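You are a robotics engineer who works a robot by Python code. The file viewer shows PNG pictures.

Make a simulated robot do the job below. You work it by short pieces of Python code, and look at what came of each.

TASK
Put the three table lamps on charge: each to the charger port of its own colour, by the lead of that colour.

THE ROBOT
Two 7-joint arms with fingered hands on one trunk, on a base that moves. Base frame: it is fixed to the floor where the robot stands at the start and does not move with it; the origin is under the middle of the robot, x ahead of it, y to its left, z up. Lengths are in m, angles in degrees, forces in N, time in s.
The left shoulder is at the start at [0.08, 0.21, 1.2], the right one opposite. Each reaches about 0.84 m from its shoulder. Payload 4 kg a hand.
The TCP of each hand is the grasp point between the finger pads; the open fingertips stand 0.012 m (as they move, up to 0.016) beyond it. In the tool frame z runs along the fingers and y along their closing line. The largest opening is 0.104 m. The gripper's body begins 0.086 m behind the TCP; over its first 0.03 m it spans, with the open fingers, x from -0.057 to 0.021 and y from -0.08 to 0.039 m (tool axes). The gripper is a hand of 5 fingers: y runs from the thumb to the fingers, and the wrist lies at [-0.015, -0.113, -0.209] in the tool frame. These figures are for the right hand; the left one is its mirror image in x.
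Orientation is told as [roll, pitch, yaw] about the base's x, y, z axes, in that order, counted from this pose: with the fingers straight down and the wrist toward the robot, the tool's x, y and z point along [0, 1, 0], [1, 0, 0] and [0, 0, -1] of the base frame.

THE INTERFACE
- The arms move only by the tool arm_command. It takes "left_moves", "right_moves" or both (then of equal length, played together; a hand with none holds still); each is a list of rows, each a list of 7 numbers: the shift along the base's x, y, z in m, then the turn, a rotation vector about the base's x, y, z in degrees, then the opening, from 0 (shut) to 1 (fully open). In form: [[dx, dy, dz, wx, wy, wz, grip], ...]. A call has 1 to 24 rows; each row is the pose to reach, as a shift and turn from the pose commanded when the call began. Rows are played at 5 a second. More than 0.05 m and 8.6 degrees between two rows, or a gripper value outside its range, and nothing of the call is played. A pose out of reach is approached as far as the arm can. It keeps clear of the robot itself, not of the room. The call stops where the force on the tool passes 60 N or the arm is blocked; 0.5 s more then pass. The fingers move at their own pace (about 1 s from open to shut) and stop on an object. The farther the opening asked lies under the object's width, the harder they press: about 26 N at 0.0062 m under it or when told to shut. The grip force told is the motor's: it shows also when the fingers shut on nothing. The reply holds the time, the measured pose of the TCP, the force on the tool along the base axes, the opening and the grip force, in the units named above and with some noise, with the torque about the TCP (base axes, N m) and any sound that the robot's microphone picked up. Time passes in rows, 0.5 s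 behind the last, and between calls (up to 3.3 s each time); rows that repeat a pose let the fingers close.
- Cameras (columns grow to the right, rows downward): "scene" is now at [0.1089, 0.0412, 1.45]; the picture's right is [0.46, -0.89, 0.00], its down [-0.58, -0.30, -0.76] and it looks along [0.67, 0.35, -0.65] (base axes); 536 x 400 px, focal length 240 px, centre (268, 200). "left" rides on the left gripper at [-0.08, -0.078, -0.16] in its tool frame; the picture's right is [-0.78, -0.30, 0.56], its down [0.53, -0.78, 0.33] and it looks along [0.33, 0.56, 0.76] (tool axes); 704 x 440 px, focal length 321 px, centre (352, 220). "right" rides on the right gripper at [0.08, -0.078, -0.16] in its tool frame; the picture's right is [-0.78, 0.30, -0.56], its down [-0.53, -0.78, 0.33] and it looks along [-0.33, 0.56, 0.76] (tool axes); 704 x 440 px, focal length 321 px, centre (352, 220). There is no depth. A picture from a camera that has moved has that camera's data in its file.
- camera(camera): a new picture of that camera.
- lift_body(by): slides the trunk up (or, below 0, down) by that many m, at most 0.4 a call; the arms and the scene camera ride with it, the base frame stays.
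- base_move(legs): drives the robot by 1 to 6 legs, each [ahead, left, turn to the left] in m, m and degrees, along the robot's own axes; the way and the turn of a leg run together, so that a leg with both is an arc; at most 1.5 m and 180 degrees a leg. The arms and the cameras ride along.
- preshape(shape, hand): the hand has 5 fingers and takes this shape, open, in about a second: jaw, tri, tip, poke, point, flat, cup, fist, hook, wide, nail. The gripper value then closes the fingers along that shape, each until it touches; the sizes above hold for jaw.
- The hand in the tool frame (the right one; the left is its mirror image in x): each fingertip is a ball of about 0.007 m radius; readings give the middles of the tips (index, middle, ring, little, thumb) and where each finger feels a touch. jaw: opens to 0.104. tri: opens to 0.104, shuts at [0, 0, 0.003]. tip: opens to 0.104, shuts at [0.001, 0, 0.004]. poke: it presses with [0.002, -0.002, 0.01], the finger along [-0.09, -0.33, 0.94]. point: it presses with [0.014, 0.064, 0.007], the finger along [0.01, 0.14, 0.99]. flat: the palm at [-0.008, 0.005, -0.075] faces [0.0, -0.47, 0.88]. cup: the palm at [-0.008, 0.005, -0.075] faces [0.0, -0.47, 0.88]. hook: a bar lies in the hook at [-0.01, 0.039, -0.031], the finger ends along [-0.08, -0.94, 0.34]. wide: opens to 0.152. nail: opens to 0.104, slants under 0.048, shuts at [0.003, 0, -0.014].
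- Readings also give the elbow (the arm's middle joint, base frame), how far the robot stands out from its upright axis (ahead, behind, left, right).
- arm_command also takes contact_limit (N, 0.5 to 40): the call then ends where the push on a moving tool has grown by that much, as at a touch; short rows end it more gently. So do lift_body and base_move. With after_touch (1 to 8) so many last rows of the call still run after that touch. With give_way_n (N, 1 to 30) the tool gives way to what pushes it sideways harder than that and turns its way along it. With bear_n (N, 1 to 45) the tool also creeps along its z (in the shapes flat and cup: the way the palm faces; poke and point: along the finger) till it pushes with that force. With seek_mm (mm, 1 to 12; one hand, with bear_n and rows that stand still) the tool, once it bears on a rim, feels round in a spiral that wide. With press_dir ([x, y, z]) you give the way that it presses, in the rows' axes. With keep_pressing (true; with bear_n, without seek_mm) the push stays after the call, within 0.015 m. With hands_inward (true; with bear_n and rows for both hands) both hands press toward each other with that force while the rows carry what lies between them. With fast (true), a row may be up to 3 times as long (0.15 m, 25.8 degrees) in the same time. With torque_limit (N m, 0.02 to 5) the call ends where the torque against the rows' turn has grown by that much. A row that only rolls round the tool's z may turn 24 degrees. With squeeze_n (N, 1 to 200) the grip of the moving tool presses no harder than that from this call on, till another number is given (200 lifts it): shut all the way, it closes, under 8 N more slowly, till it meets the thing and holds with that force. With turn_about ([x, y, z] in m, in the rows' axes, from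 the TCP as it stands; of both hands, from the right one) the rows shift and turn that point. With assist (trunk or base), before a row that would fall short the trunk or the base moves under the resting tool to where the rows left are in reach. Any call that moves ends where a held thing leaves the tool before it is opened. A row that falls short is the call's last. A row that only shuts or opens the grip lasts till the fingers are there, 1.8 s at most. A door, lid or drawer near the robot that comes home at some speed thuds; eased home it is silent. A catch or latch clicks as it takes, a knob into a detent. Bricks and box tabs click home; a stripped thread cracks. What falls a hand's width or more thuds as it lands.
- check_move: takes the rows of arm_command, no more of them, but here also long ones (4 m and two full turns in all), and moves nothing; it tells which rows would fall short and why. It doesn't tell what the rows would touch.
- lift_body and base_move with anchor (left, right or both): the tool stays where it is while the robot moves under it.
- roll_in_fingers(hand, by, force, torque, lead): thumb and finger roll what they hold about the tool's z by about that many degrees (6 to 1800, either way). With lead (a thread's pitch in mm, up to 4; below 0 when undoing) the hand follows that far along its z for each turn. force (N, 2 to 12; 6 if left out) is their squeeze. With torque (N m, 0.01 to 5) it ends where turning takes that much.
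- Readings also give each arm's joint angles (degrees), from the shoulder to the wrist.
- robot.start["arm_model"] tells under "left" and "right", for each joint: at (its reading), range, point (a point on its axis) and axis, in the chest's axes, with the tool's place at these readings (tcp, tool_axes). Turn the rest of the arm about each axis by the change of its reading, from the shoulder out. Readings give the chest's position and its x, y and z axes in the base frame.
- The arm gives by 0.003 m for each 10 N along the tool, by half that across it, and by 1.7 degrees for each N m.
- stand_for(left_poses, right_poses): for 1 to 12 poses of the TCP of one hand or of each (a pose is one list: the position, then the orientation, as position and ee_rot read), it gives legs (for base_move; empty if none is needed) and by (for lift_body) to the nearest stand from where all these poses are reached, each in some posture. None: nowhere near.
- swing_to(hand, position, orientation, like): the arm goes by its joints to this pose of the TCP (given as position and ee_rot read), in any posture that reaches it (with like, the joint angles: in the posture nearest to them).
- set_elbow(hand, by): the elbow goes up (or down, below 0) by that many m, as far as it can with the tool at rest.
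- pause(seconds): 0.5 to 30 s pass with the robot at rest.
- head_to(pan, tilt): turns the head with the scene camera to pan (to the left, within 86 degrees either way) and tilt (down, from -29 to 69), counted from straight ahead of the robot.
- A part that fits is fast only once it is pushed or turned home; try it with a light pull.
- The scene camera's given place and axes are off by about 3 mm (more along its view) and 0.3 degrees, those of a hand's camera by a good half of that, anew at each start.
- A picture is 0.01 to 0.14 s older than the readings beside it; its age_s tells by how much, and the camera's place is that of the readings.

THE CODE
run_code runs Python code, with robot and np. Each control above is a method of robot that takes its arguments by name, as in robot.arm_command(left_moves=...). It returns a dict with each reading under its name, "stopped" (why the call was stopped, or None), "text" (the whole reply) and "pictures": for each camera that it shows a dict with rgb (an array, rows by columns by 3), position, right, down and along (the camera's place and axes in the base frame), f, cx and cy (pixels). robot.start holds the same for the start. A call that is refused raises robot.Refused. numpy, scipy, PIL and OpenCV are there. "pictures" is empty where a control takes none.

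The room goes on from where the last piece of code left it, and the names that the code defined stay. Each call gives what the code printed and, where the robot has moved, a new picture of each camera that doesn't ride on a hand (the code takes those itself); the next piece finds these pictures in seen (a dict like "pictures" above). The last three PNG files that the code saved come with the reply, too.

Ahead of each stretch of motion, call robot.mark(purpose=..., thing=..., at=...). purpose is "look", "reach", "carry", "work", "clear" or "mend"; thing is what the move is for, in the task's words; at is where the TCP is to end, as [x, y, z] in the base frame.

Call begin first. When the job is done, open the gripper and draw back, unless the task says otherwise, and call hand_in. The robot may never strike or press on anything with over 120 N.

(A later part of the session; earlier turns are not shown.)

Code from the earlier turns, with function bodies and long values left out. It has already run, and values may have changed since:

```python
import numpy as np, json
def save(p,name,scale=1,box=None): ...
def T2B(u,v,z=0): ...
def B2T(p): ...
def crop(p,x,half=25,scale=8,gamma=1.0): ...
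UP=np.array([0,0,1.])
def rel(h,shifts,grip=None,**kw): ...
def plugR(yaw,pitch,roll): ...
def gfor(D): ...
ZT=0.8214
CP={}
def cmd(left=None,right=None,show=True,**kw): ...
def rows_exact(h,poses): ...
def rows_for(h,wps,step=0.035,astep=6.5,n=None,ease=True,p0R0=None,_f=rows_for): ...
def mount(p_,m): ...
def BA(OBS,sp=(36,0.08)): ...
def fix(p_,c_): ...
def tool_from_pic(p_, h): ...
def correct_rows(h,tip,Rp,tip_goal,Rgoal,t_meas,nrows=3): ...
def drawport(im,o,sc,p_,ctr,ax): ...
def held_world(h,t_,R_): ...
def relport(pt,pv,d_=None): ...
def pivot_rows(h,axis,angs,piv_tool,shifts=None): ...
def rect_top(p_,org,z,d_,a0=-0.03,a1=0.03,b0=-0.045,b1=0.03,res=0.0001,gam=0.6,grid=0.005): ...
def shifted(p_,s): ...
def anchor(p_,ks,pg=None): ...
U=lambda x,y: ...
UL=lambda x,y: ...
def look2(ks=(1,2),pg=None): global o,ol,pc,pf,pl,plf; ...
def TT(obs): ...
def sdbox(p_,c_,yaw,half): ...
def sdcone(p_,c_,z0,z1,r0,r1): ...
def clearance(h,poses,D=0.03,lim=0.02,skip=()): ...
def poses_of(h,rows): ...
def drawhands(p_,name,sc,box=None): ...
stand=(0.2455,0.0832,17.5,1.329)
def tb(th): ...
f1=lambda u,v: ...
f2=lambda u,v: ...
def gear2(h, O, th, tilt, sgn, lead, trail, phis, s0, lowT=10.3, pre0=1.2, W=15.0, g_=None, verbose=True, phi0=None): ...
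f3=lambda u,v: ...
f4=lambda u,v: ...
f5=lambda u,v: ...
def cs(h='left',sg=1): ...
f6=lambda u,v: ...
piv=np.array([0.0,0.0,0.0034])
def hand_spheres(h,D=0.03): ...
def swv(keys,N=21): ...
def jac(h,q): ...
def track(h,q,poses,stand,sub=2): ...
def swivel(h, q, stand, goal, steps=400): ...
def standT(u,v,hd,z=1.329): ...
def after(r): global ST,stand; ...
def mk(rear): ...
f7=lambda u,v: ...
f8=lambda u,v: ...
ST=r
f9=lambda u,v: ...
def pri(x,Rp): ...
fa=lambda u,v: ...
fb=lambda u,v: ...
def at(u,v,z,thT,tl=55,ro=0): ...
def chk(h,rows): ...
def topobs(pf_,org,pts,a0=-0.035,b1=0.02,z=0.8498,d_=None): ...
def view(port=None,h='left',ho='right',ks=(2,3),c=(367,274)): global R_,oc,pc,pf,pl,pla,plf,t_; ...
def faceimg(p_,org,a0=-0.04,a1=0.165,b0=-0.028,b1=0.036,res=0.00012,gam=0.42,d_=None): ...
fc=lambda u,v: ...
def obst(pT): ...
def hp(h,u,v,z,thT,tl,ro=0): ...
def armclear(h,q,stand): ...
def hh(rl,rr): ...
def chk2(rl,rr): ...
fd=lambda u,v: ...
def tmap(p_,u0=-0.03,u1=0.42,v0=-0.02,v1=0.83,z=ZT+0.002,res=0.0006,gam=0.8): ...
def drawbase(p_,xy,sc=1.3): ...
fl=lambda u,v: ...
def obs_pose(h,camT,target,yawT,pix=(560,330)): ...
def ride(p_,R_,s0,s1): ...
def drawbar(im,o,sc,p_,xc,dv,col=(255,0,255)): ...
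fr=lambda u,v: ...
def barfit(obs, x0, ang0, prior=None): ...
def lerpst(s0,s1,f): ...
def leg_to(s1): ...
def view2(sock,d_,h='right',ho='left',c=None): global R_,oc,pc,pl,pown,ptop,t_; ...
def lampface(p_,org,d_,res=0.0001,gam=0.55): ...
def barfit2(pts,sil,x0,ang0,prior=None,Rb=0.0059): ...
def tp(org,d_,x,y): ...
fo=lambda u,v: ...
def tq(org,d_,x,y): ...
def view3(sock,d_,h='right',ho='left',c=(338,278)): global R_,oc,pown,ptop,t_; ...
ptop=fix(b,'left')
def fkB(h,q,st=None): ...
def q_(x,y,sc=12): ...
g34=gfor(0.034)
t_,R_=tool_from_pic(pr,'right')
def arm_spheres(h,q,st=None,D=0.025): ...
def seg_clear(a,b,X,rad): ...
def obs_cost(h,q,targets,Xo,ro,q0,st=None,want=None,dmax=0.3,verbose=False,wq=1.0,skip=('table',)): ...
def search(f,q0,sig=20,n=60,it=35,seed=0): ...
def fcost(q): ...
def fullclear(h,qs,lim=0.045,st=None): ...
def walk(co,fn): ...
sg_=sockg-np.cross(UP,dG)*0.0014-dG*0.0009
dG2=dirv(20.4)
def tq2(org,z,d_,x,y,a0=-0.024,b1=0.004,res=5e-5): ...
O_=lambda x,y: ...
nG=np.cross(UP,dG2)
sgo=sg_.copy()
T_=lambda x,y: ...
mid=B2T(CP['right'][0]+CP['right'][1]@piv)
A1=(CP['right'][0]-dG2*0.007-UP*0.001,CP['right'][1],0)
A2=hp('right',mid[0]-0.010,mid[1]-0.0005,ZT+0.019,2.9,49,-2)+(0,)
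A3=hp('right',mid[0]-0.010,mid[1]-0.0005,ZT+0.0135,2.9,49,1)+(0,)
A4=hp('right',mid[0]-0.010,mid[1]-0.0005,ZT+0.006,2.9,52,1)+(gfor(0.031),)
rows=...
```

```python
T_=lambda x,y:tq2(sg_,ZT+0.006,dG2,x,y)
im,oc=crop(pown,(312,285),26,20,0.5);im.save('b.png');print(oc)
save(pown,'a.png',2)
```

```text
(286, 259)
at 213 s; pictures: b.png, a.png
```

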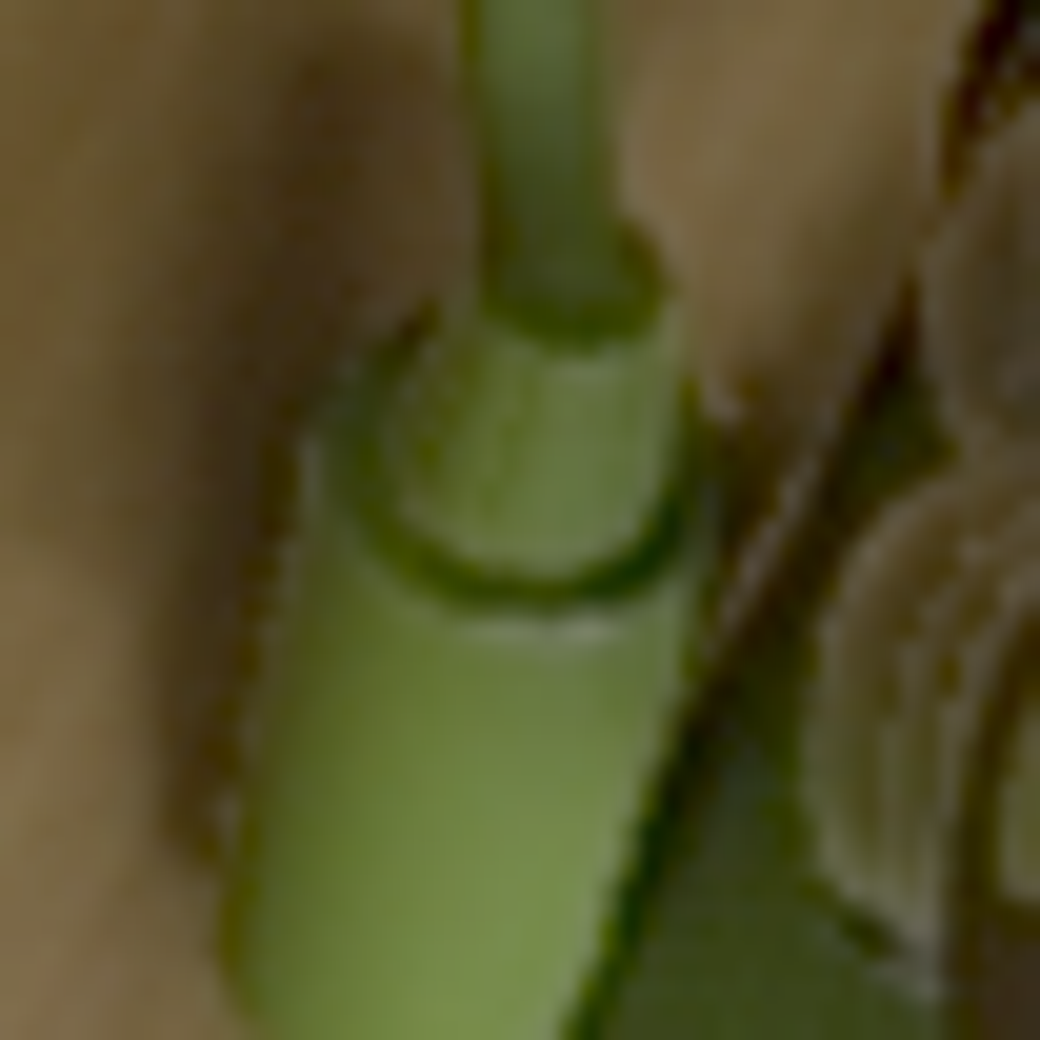

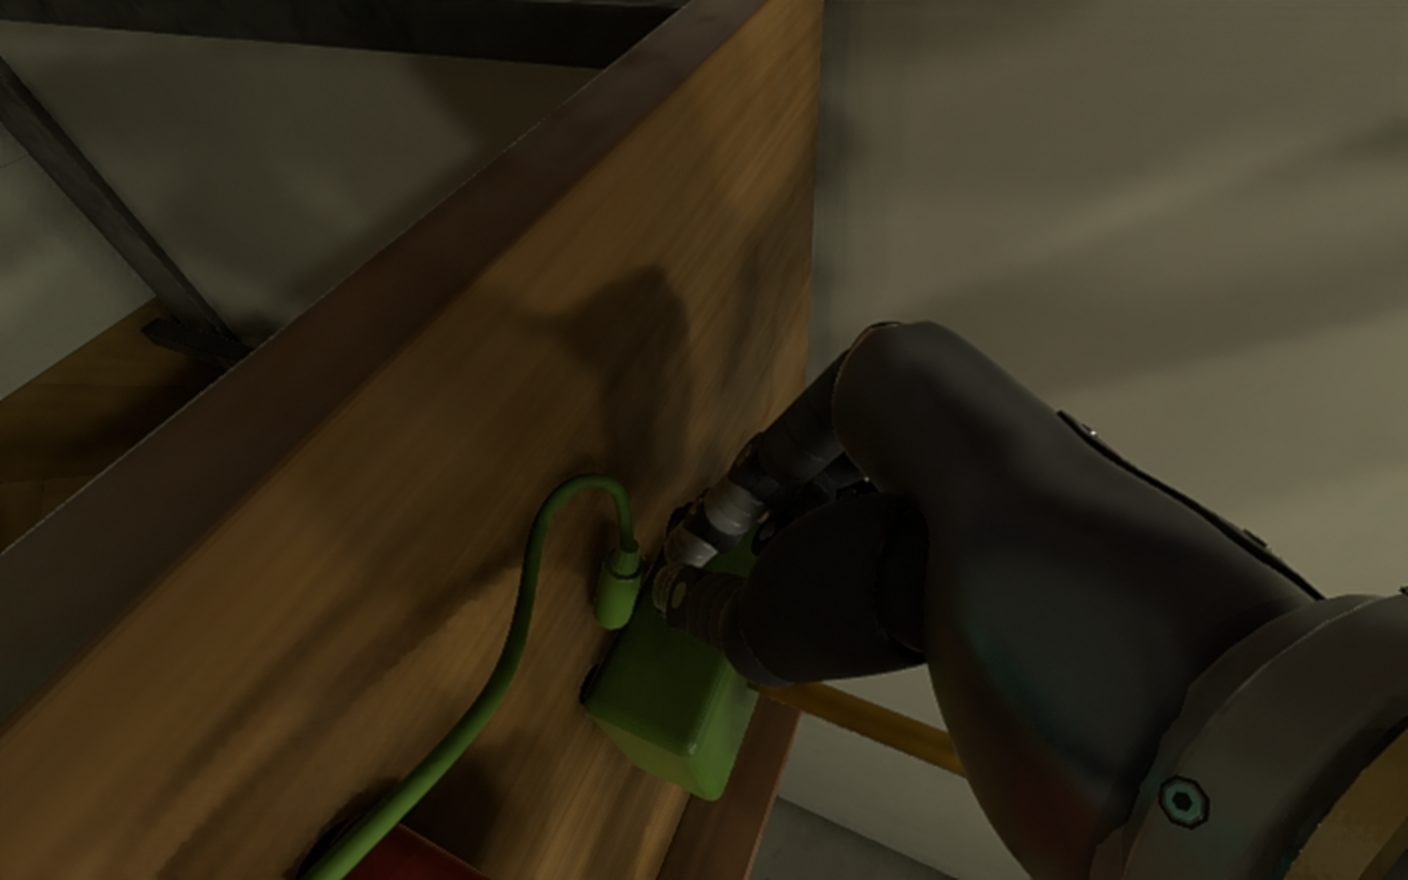

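```python
O2=lambda x,y:(oc[0]+x/20,oc[1]+y/20)
xb,ab,res=barfit2([(pown,-0.0143,O2(518,445)),(pown,-0.0223,O2(568,278)),(ptop,0.0143,T_(797,415)),(ptop,0.0226,T_(822,272))],
  [(pown,O2(290,520)),(pown,O2(228,900)),(pown,O2(705,600)),(pown,O2(585,1000)),(ptop,T_(645,490)),(ptop,T_(895,480)),(ptop,T_(803,800))],t_-UP*0.02,[5,0])
dv=plugR(ab[0],ab[1],0)[:,0];print(B2T(xb).round(4),xb[2]-ZT,ab,res)
im,oc=crop(pown,(312,285),26,20,0.5);drawbar(im,oc,20,pown,xb,dv).save('b.png')
gp=B2T(xb-dv*0.004)
for thT in (ab[0]-17.5,ab[0]-17.5+4):
  for tl in (50,53):
    Pq=hp('right',gp[0],gp[1],ZT+0.007,thT,tl,1)
    print(thT,tl,clearance('right',[Pq],0.032,0.04),chk('right',rows_for('right',[Pq+(0.15,)])))
```

```text
[0.1017 0.5993 0.8344] 0.01296291758551582 [8.40585625 1.81505349] [ 0.3  0.9 -4.1 -0.1  1.2 -0.4 -0.8  1.2  1.1  8.2 -2.7 -7.3  0.1 -0.2 -1.5]
-9.094143748148642 50 {'green base': (0.025, 'itip', 0), 'red base': (0.019, 'thenar', 0), 'table': (0.007, 'iDIP', 0)} every row is in reach
-9.094143748148642 53 {'green base': (0.025, 'itip', 0), 'red base': (0.021, 'thenar', 0), 'table': (0.006, 'iDIP', 0)} every row is in reach
-5.0941437481486425 50 {'green base': (0.026, 'itip', 0), 'red base': (0.015, 'thenar', 0), 'table': (0.007, 'iDIP', 0)} every row is in reach
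-5.0941437481486425 53 {'green base': (0.026, 'itip', 0), 'red base': (0.016, 'thenar', 0), 'table': (0.006, 'iDIP', 0)} every row is in reach
at 213 s; pictures: scene, b.png
```

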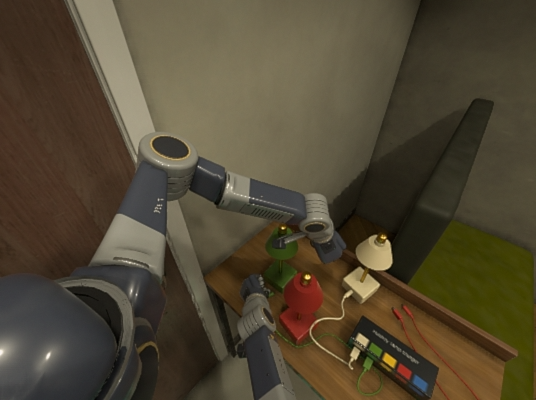

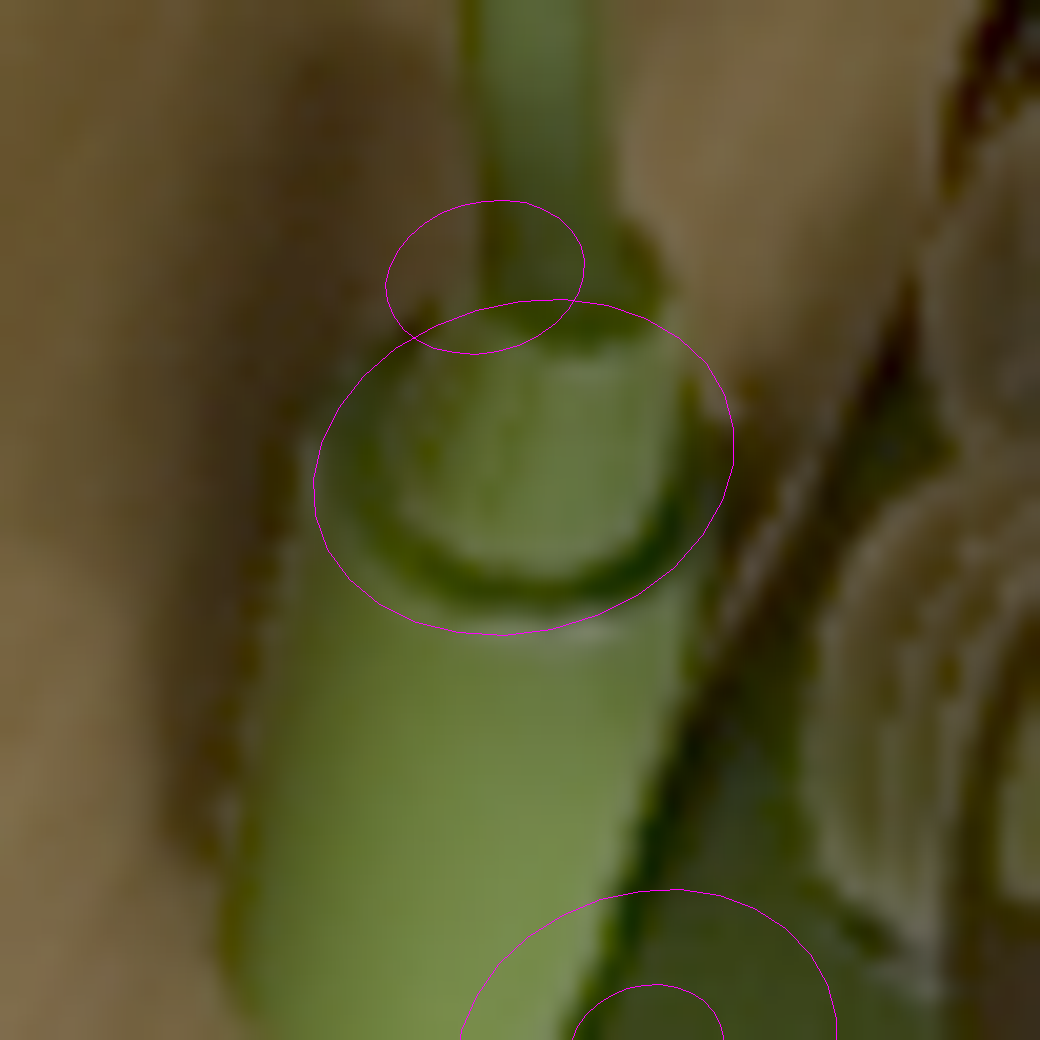

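```python
xb,ab,res=barfit2([(pown,-0.0143,O2(518,445)),(pown,-0.0223,O2(568,278)),(ptop,0.0143,T_(797,415)),(ptop,0.0226,T_(822,272))],
  [(pown,O2(290,520)),(pown,O2(228,900)),(pown,O2(705,600)),(pown,O2(585,1000)),(ptop,T_(645,490)),(ptop,T_(895,480)),(ptop,T_(803,800))],T2B(0.102,0.6,ZT+0.01),[5,-18])
dv=plugR(ab[0],ab[1],0)[:,0];print(B2T(xb).round(4),xb[2]-ZT,ab,res,(xb+dv*0.0226)[2]-ZT,(xb+dv*0.0143)[2]-ZT)
im,oc=crop(pown,(312,285),26,20,0.5);drawbar(im,oc,20,pown,xb,dv).save('b.png')
```

```text
[0.103  0.6006 0.8292] 0.007808513216273849 [  7.53234955 -14.63098057] [ 0.4 -0.3 -0.3  0.3  0.9 -0.1 -0.8  0.2  0.3 -0.2  0.3 -0.   0.   0.  -0.4] 0.0020999210378067623 0.004196439404234975
at 213 s; pictures: b.png
```

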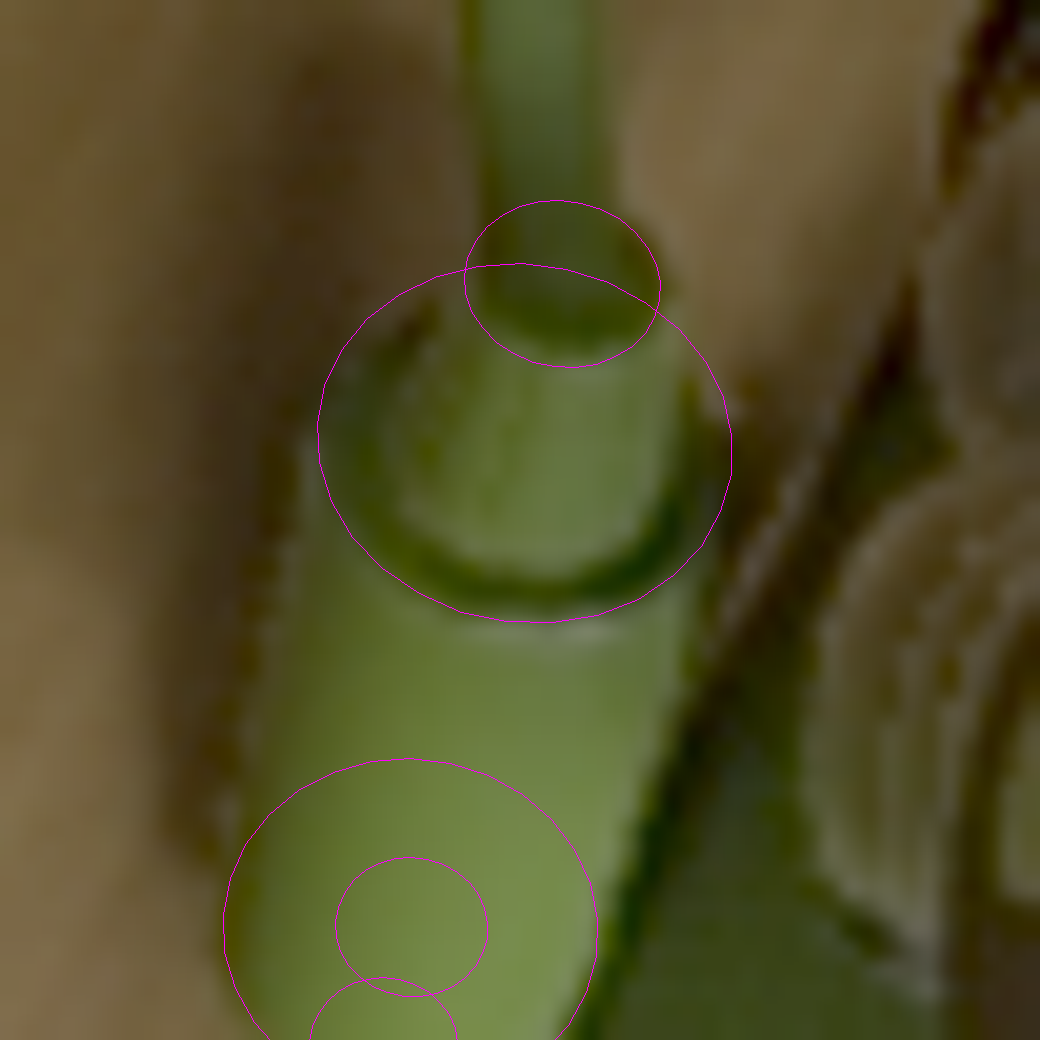

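```python
gpB=xb-dv*0.004;gp=B2T(gpB);print(gp)
for tl in (36,38,40,43):
    Pq=hp('right',gp[0],gp[1],gp[2]+0.001,ab[0]-17.5,tl,0)
    Ph=hp('right',gp[0],gp[1],gp[2]+0.022,ab[0]-17.5,tl,0)
    Pj=hp('right',mid[0]+0.008,mid[1],0.845,2.9,tl+14.6,-4)
    print(tl,clearance('right',[Ph,Pq],0.032,0.04),chk('right',rows_for('right',[Ph+(0.15,),Pq+(0.15,),Pj+(0.15,)])),clearance('right',[Pj],0.021,0.04))
```

```text
[0.0992 0.6012 0.8302]
36 {'green base': (0.024, 'itip', 1), 'red shade': (0.018, 'neck', 0), 'red base': (0.02, 'thenar', 1), 'table': (0.012, 'iDIP', 1)} every row is in reach {'green base': (0.008, 'ttip', 0), 'red shade': (0.021, 'wrist', 0), 'red base': (0.028, 'thenar', 0), 'table': (0.022, 'iDIP', 0)}
38 {'green base': (0.024, 'itip', 1), 'red shade': (0.023, 'neck', 0), 'red base': (0.02, 'thenar', 1), 'table': (0.012, 'iDIP', 1)} every row is in reach {'green base': (0.008, 'ttip', 0), 'red shade': (0.026, 'wrist', 0), 'red base': (0.026, 'thenar', 0), 'table': (0.021, 'iDIP', 0)}
40 {'green base': (0.024, 'itip', 1), 'red shade': (0.028, 'neck', 0), 'red base': (0.02, 'thenar', 1), 'table': (0.011, 'iDIP', 1)} every row is in reach {'green base': (0.008, 'ttip', 0), 'red shade': (0.031, 'wrist', 0), 'red base': (0.025, 'thenar', 0), 'table': (0.021, 'iDIP', 0)}
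43 {'green base': (0.024, 'itip', 1), 'red shade': (0.035, 'neck', 0), 'red base': (0.021, 'thenar', 1), 'table': (0.011, 'iDIP', 1)} every row is in reach {'green base': (0.008, 'ttip', 0), 'red shade': (0.039, 'wrist', 0), 'red base': (0.024, 'thenar', 0), 'table': (0.02, 'iDIP', 0)}
at 213 s; pictures: scene
```

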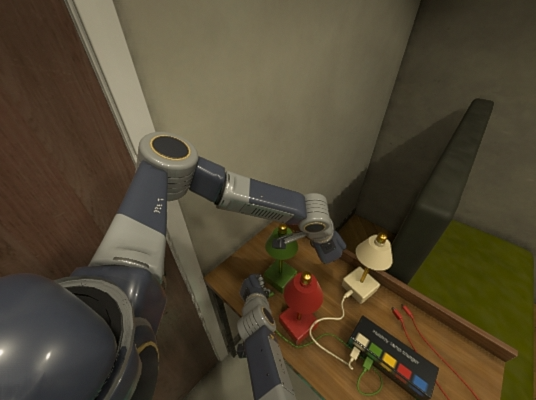

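```python
thT=ab[0]-17.5
Ph0=hp('right',0.0995,0.611,0.852,-1,45,-4)+(gfor(0.028),)
Ph=hp('right',gp[0]-0.001,gp[1]+0.001,gp[2]+0.02,thT,39,0)+(g34,)
Pq=hp('right',gp[0],gp[1],gp[2]+0.0008,thT,39,0)+(g34,)
rows=rows_for('right',[Ph0,Ph],n=4)+rows_exact('right',[((Ph[0]+Pq[0])/2,Pq[1],g34),(Pq[0]+UP*0.003,Pq[1],g34),Pq])
print(clearance('right',poses_of('right',rows),0.033,0.03))
robot.mark(purpose='mend',thing='green lead, round plug (pick it up again)',at=list(map(float,Pq[0])))
r=cmd(right=rows)
```

```text
{'green base': (0.024, 'itip', 6), 'red shade': (0.027, 'neck', 3), 'red base': (0.02, 'thenar', 6), 'table': (0.011, 'iDIP', 6)}
t 215.0 stopped: None {}
  right [0.5945, 0.5394, 0.8339] [-39.3, 0.0, 97.1] F [0.6, -0.8, 0.2] T [-0.02, 0.01, 0.03] w 0.0185 gf 0.1
     q [95.7, -43.3, -111.7, 40.8, -85.4, -22.1, -2.6] elbowT [-0.208  0.276  1.109] tips [0.0001, 0.0157, 0.0043] [-0.0004, -0.0163, 0.0027]
   >> right joints allow a turn about the tool's z of: [0.0, 0.0]
at 215 s; pictures: scene
```

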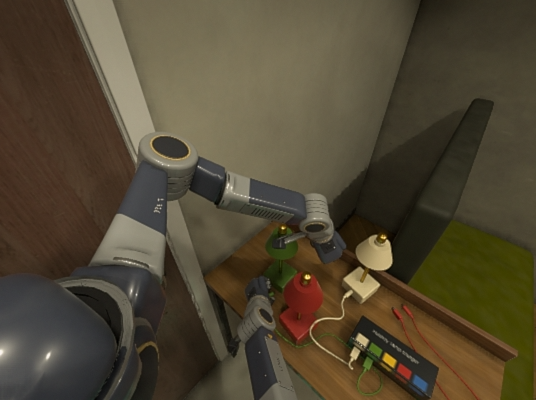

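```python
view3(sg_,dG2)
rect_top(ptop,sg_,ZT+0.006,dG2,a0=-0.014,a1=0.034,b0=-0.052,b1=0.004,res=0.00005,gam=0.7).save('a.png')
drawbar(crop(pown,(338,278),22,24,0.5)[0],oc,24,pown,xb,dv).save('b.png')
def ballrel(h='right'):
    n_=np.cross(UP,dv);n_/=np.linalg.norm(n_)
    for k in (0,4):
        X=t_+R_@np.array(ST[h+'_fingertips'][k])-xb;print('  ball along/left/up',(X@dv*1e3).round(1),(X@n_*1e3).round(1),(X@np.cross(dv,n_)*1e3).round(1))
ballrel()
```

```text
(316, 256)
  ball along/left/up -3.2 15.5 -0.1
  ball along/left/up -4.4 -16.5 1.2
at 215 s; pictures: c.png, a.png, b.png
```

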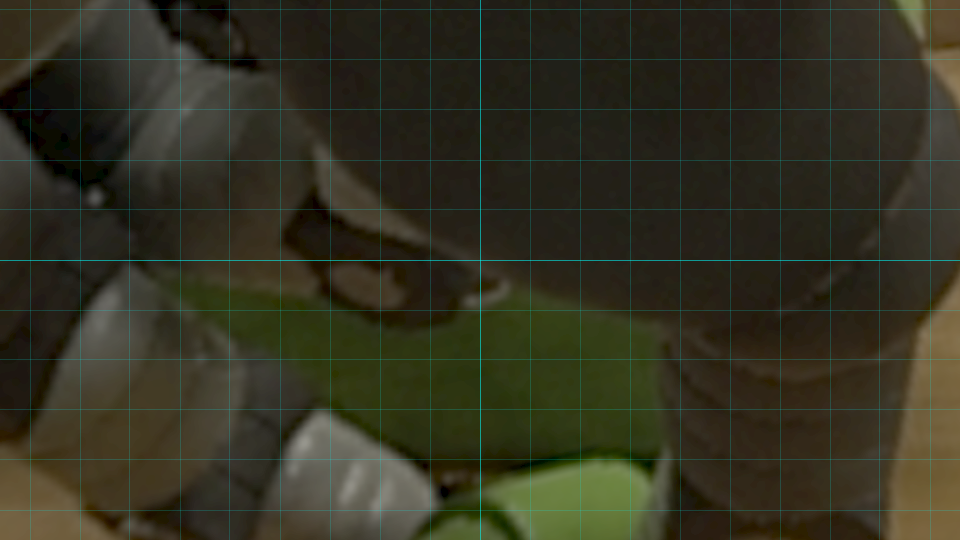

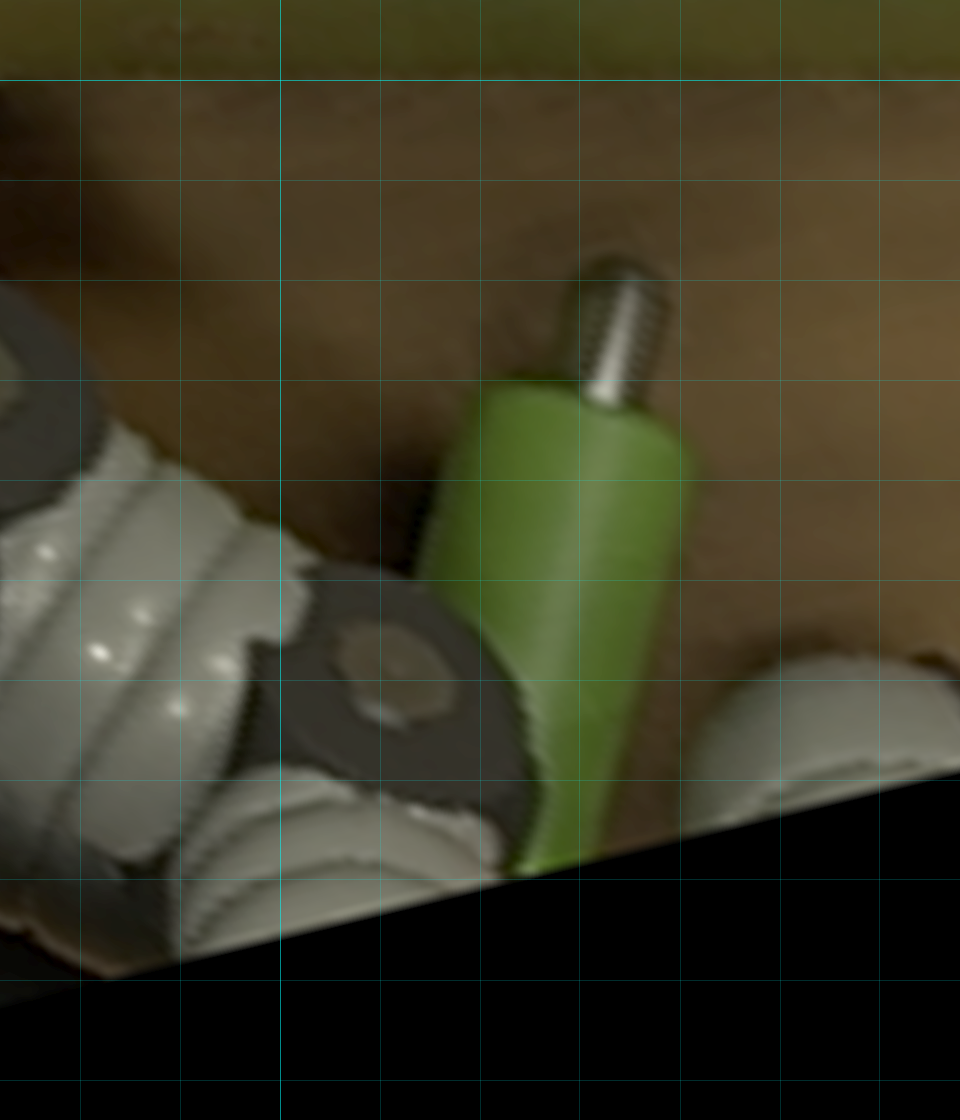

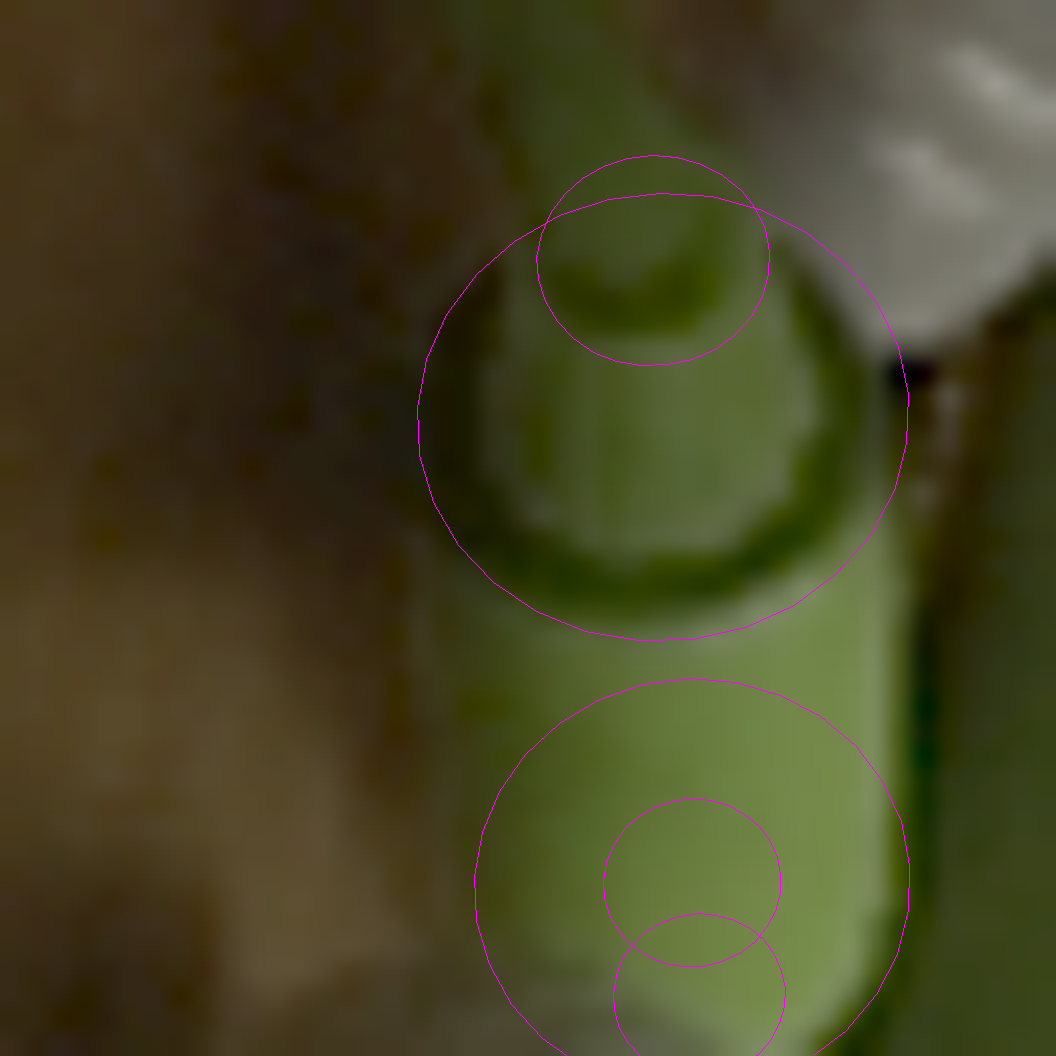

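```python
r=rel('right',[UP*0.0003+nG*0.0005]*4,grip=0.0,squeeze_n=5)
```

```text
t 216.7 stopped: None {}
  right [0.5946, 0.5417, 0.8328] [-39.3, 0.0, 97.1] F [0.1, -0.2, -0.5] T [-0.04, -0.02, -0.02] w 0.0052 gf 5.0
     q [95.8, -43.4, -111.8, 40.7, -85.6, -22.1, -2.5] elbowT [-0.204  0.274  1.107] tips [0.001, 0.0097, 0.0054] [-0.0006, -0.012, 0.0027]
   >> left_mean force: [0.26, -0.23, -0.07]
   >> right_mean force: [0.02, 0.01, 0.04]
   >> right_touch: [[0.0008, 0.0053, 0.0052], -, -, -, [0.0004, -0.0057, 0.0033]]
   >> right joints allow a turn about the tool's z of: [0.0, 0.0]
at 217 s; pictures: scene
```

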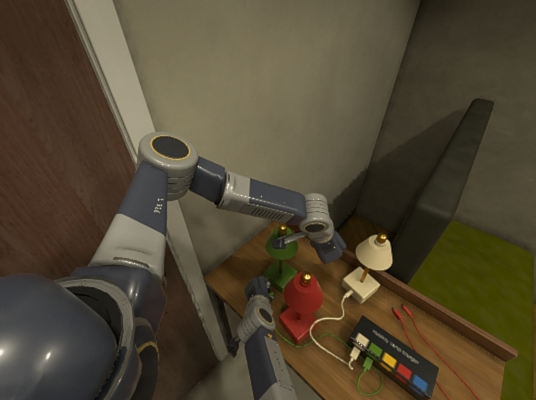

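```python
view3(sg_,dG2)
rect_top(ptop,sg_,ZT+0.006,dG2,a0=-0.014,a1=0.034,b0=-0.052,b1=0.004,res=0.00005,gam=0.7).save('a.png')
drawbar(crop(pown,(338,278),22,24,0.5)[0],oc,24,pown,xb,dv).save('b.png');ballrel()
```

```text
(316, 256)
  ball along/left/up -3.3 10.2 -1.2
  ball along/left/up -4.6 -11.5 1.6
at 217 s; pictures: c.png, a.png, b.png
```

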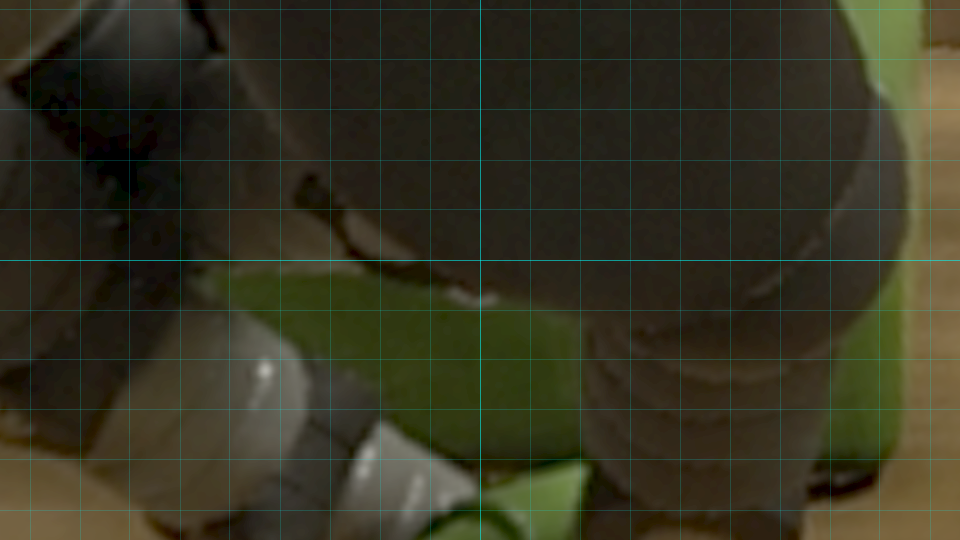

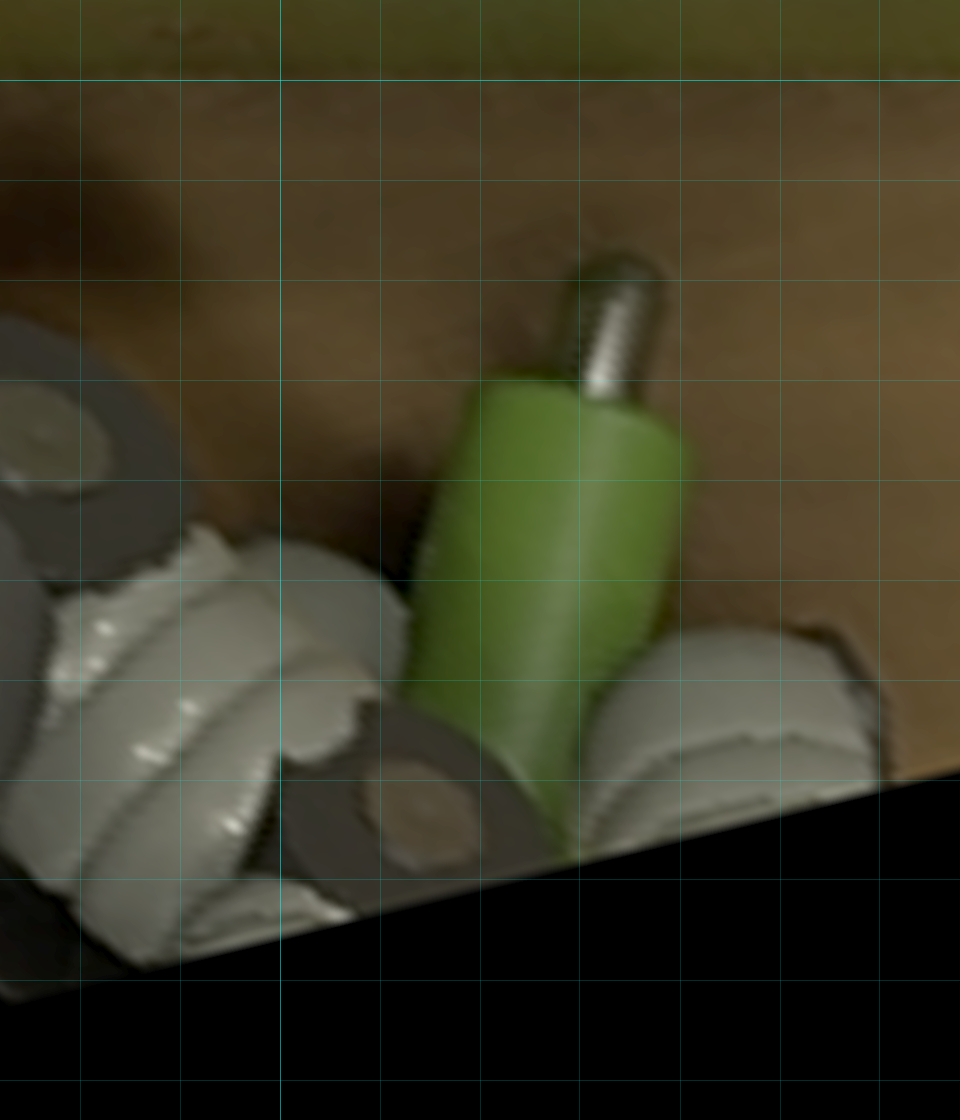

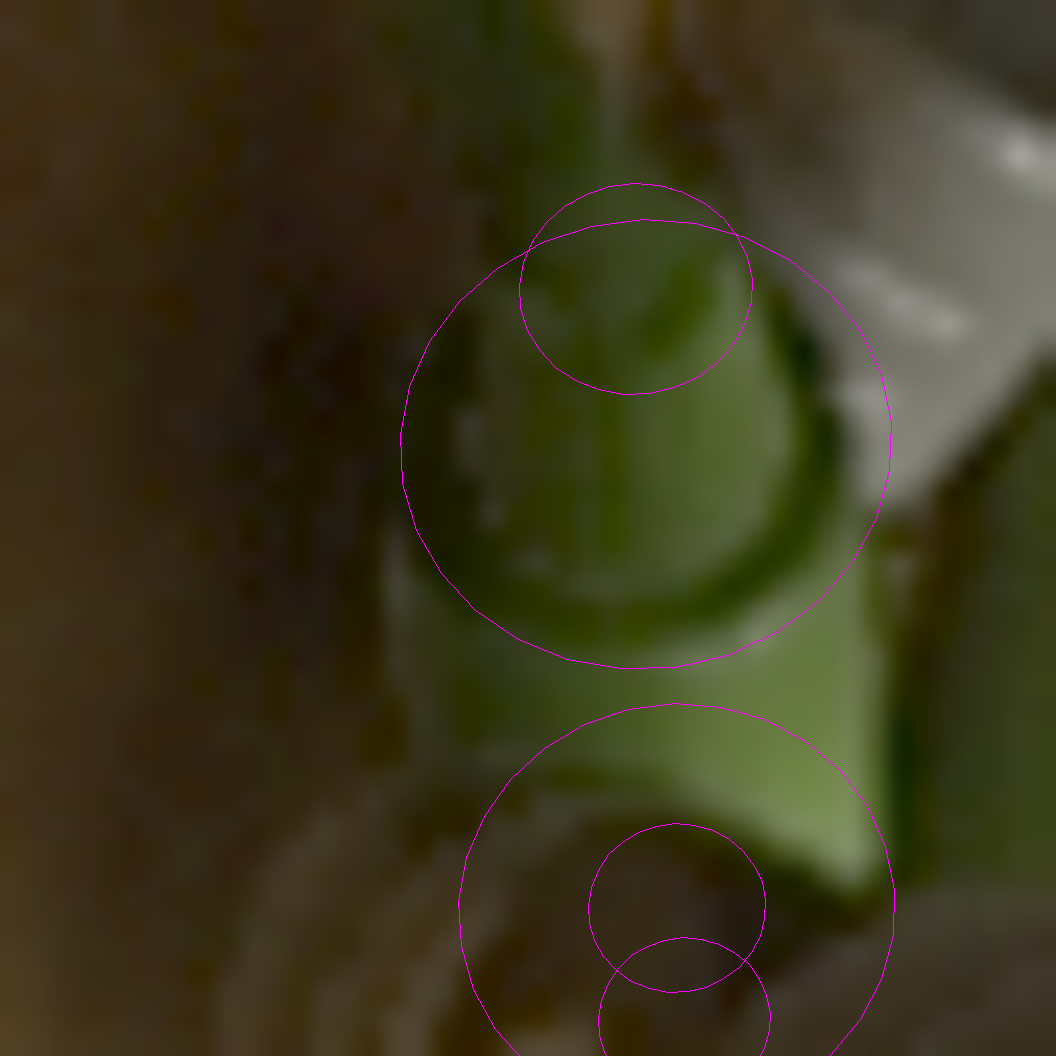

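```python
tip=xb+dv*0.0226-UP*0.0003
rows=correct_rows('right',tip,plugR(ab[0],ab[1],0),sgo-dG2*0.0035,plugR(20.4,0,-4),t_,6)
far=rows+[list(np.array(rows[-1][:3])+dG2*0.016)+rows[-1][3:]]
print(chk('right',far),clearance('right',poses_of('right',far),0.023,0.04))
robot.mark(purpose='carry',thing='green lead, round plug',at=list(map(float,CP['right'][0]+rows[-1][:3])))
r=cmd(right=rows,squeeze_n=9)
```

```text
every row is in reach {'green base': (0.007, 'ttip', 6), 'red shade': (0.027, 'wrist', 6), 'red base': (0.022, 'thenar', 0), 'table': (0.013, 'iDIP', 0)}
t 218.5 stopped: None {}
  right [0.5933, 0.5529, 0.8461] [-53.8, 3.9, 110.3] F [0.5, 0.4, -0.3] T [0.0, 0.02, 0.0] w 0.0058 gf 8.5
     q [95.3, -38.8, -119.5, 41.2, -94.8, -17.2, -3.3] elbowT [-0.201  0.258  1.09 ] tips [0.0016, 0.0092, 0.0044] [0.0004, -0.0125, 0.0029]
   >> right_touch: [[0.0007, 0.0059, 0.0042], -, -, -, [0.0004, -0.0073, 0.0024]]
   >> right joints allow a turn about the tool's z of: [0.0, 0.0]
at 218 s; pictures: scene
```

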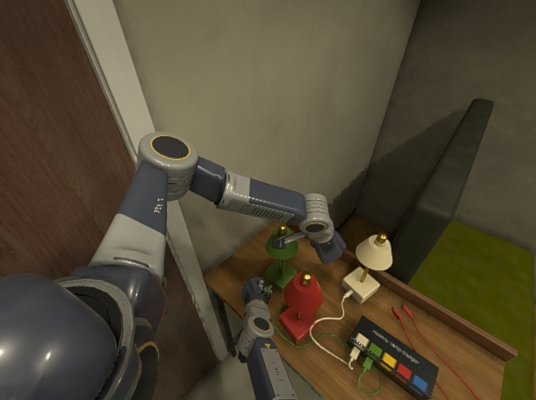

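```python
view3(sg_,dG2)
```

```text
(316, 256)
at 218 s; pictures: a.png, b.png, c.png
```

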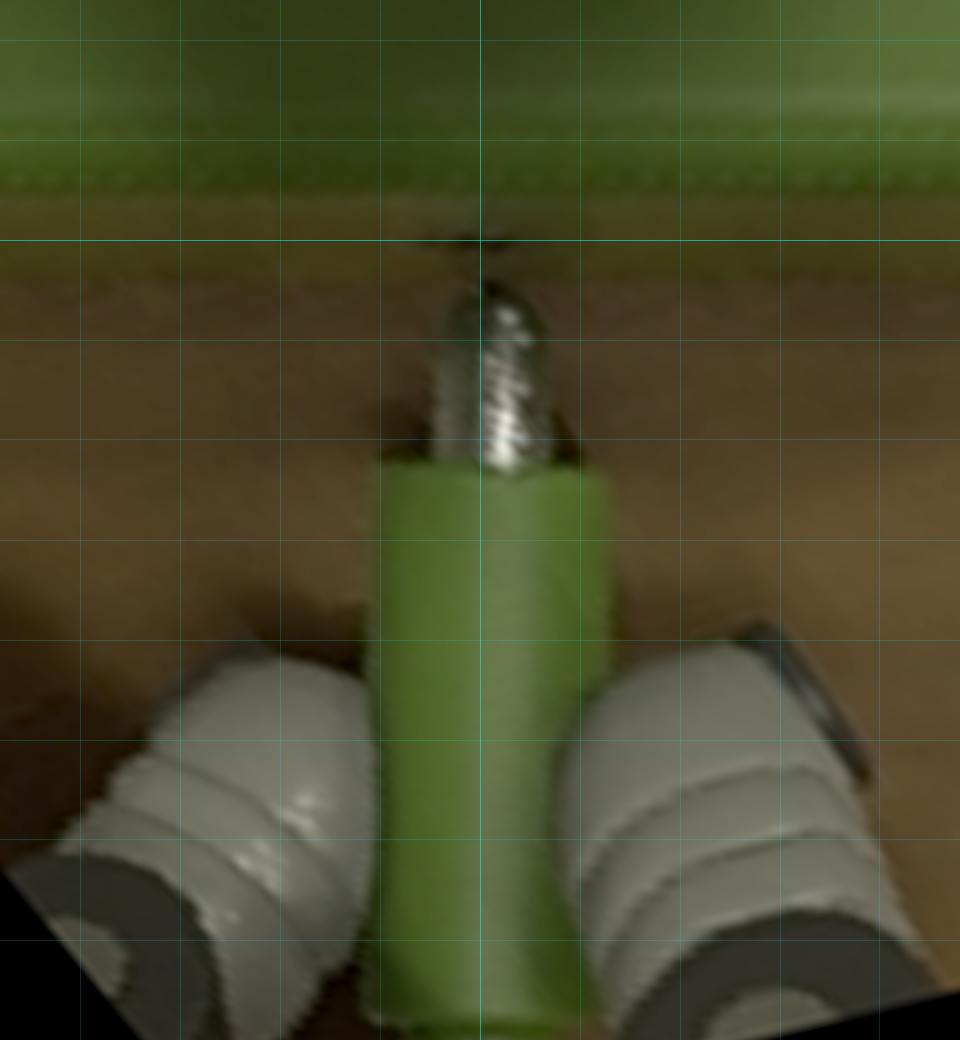

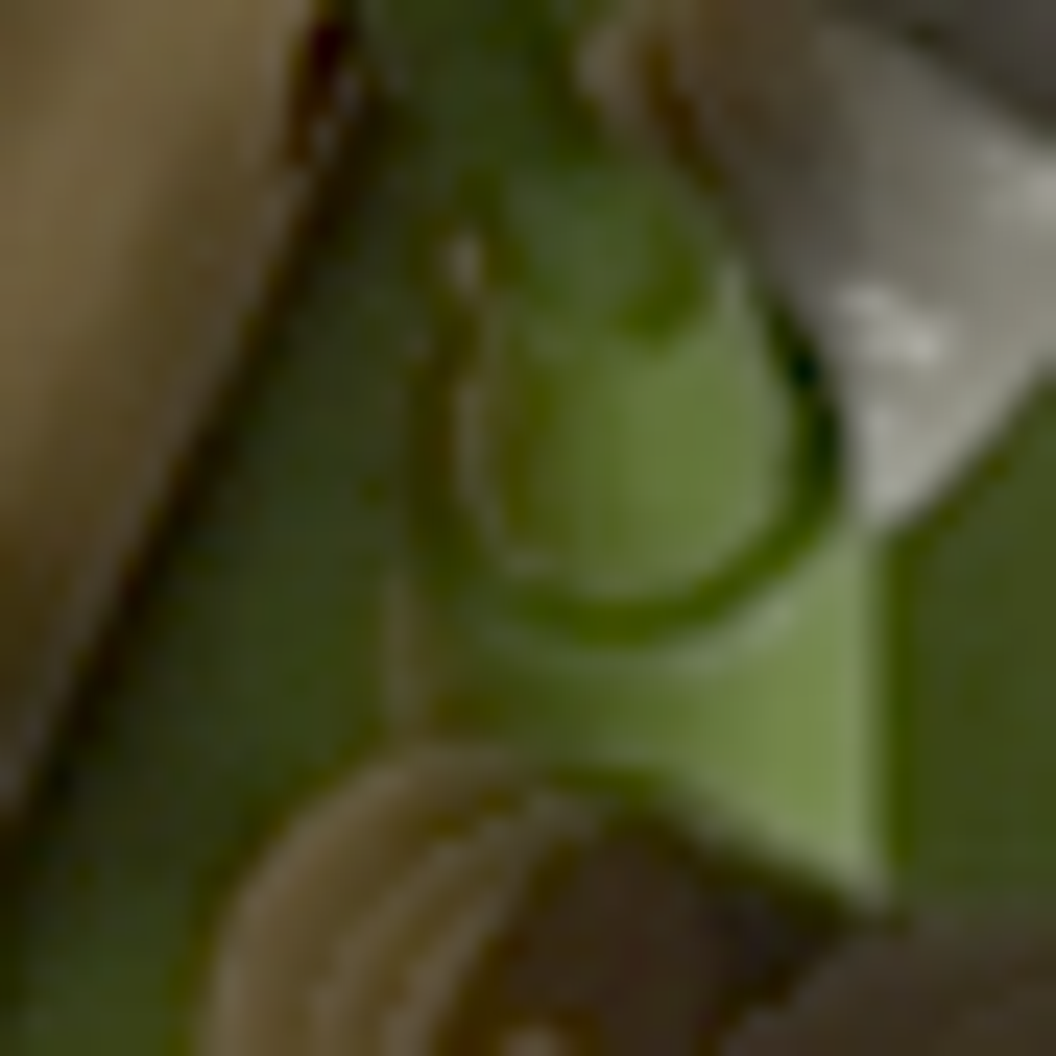

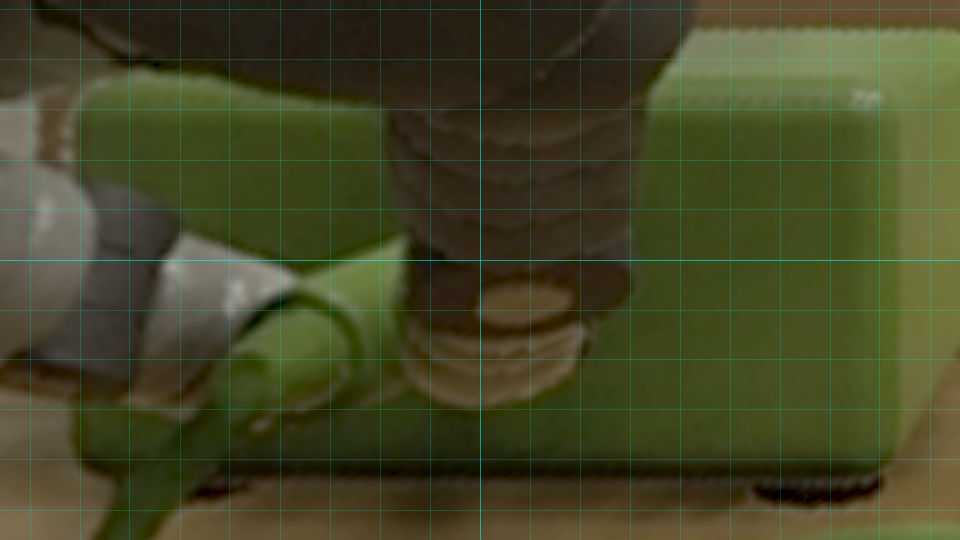

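```python
T_=lambda x,y:tq(sg_,dG2,x,y)
po=shifted(pown,UP*0.0011)
xb,ab,res=barfit2([(po,-0.0143,O_(628,448)),(po,-0.0223,O_(612,262)),(ptop,0.0143,T_(494,466)),(ptop,0.0226,T_(496,290)),(ptop,-0.0143,T_(485,1025))],
  [(po,O_(388,600)),(po,O_(392,720)),(po,O_(878,560)),(po,O_(885,850)),(ptop,T_(373,490)),(ptop,T_(614,490)),(ptop,T_(365,650)),(ptop,T_(613,660)),(ptop,T_(362,990))],t_,[20,0])
dv=plugR(ab[0],ab[1],0)[:,0];tip=xb+dv*0.0226
print(ab,res,'tip along/left/up',((tip-sgo)@dG2*1e3).round(1),((tip-sgo)@nG*1e3).round(1),((tip[2]-sgo[2])*1e3).round(1))
t_=t_+UP*0.0011;ballrel()
```

```text
[18.12280434  1.52105185] [-0.4  0.3 -0.4  1.1 -0.5  0.6 -0.2 -0.2  1.4 -0.3 -0.   0.5  0.3  0.2 -0.1  0.1  0.   0.4 -0.4] tip along/left/up -2.7 -1.1 1.1
  ball along/left/up -4.4 10.8 -1.7
  ball along/left/up -4.0 -10.7 1.6
at 218 s; pictures: none, as the robot has not moved
```

```python
for sh in (-0.0005,-0.001,-0.0015):
    po=shifted(pown,UP*0.0011+nG*sh)
    xb,ab,res=barfit2([(po,-0.0143,O_(628,448)),(po,-0.0223,O_(612,262)),(ptop,0.0143,T_(494,466)),(ptop,0.0226,T_(496,290)),(ptop,-0.0143,T_(485,1025))],
  [(po,O_(388,600)),(po,O_(392,720)),(po,O_(878,560)),(po,O_(885,850)),(ptop,T_(373,490)),(ptop,T_(614,490)),(ptop,T_(365,650)),(ptop,T_(613,660)),(ptop,T_(362,990))],t_,[20,0])
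    dv=plugR(ab[0],ab[1],0)[:,0];tip=xb+dv*0.0226
    print(ab,np.linalg.norm(res).round(2),'tip along/left/up',((tip-sgo)@dG2*1e3).round(1),((tip-sgo)@nG*1e3).round(1),((tip[2]-sgo[2])*1e3).round(1))
```

```text
[18.73085774  0.98375133] 1.82 tip along/left/up -2.6 -1.0 0.7
[19.32851151  0.46443147] 1.62 tip along/left/up -2.6 -0.8 0.4
[19.91601533 -0.03686419] 1.78 tip along/left/up -2.6 -0.7 -0.0
at 218 s; pictures: none, as the robot has not moved
```

```python
robot.mark(purpose='work',thing='green lead plug into the green lamp',at=list(map(float,CP['right'][0]+dG2*0.012)))
c0=nG*0.0011-UP*0.0003
r=rel('right',[c0+dG2*s for s in (0.0008,0.002,0.0035,0.005,0.006,0.007)],contact_limit=3.5,squeeze_n=13)
```

```text
t 219.9 stopped: None {}
  right [0.5974, 0.5565, 0.8459] [-53.8, 3.9, 110.4] F [-2.0, -0.8, 0.8] T [-0.02, 0.0, 0.01] w 0.0057 gf 12.4
     q [96.0, -40.0, -117.1, 40.1, -98.2, -15.9, -2.6] elbowT [-0.202  0.265  1.096] tips [0.0013, 0.01, 0.0039] [-0.0004, -0.0114, 0.0027]
   >> right_touch: [[0.0014, 0.0044, 0.0044], -, -, -, [0.0003, -0.0062, 0.0031]]
   >> right joints allow a turn about the tool's z of: [0.0, 0.0]
at 220 s; pictures: scene
```

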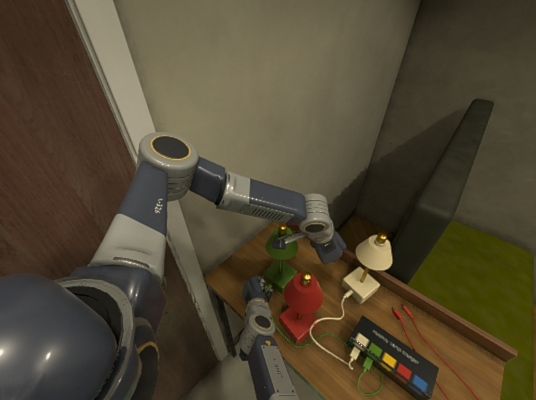

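```python
view3(sg_,dG2)
```

```text
(316, 256)
at 220 s; pictures: a.png, b.png, c.png
```

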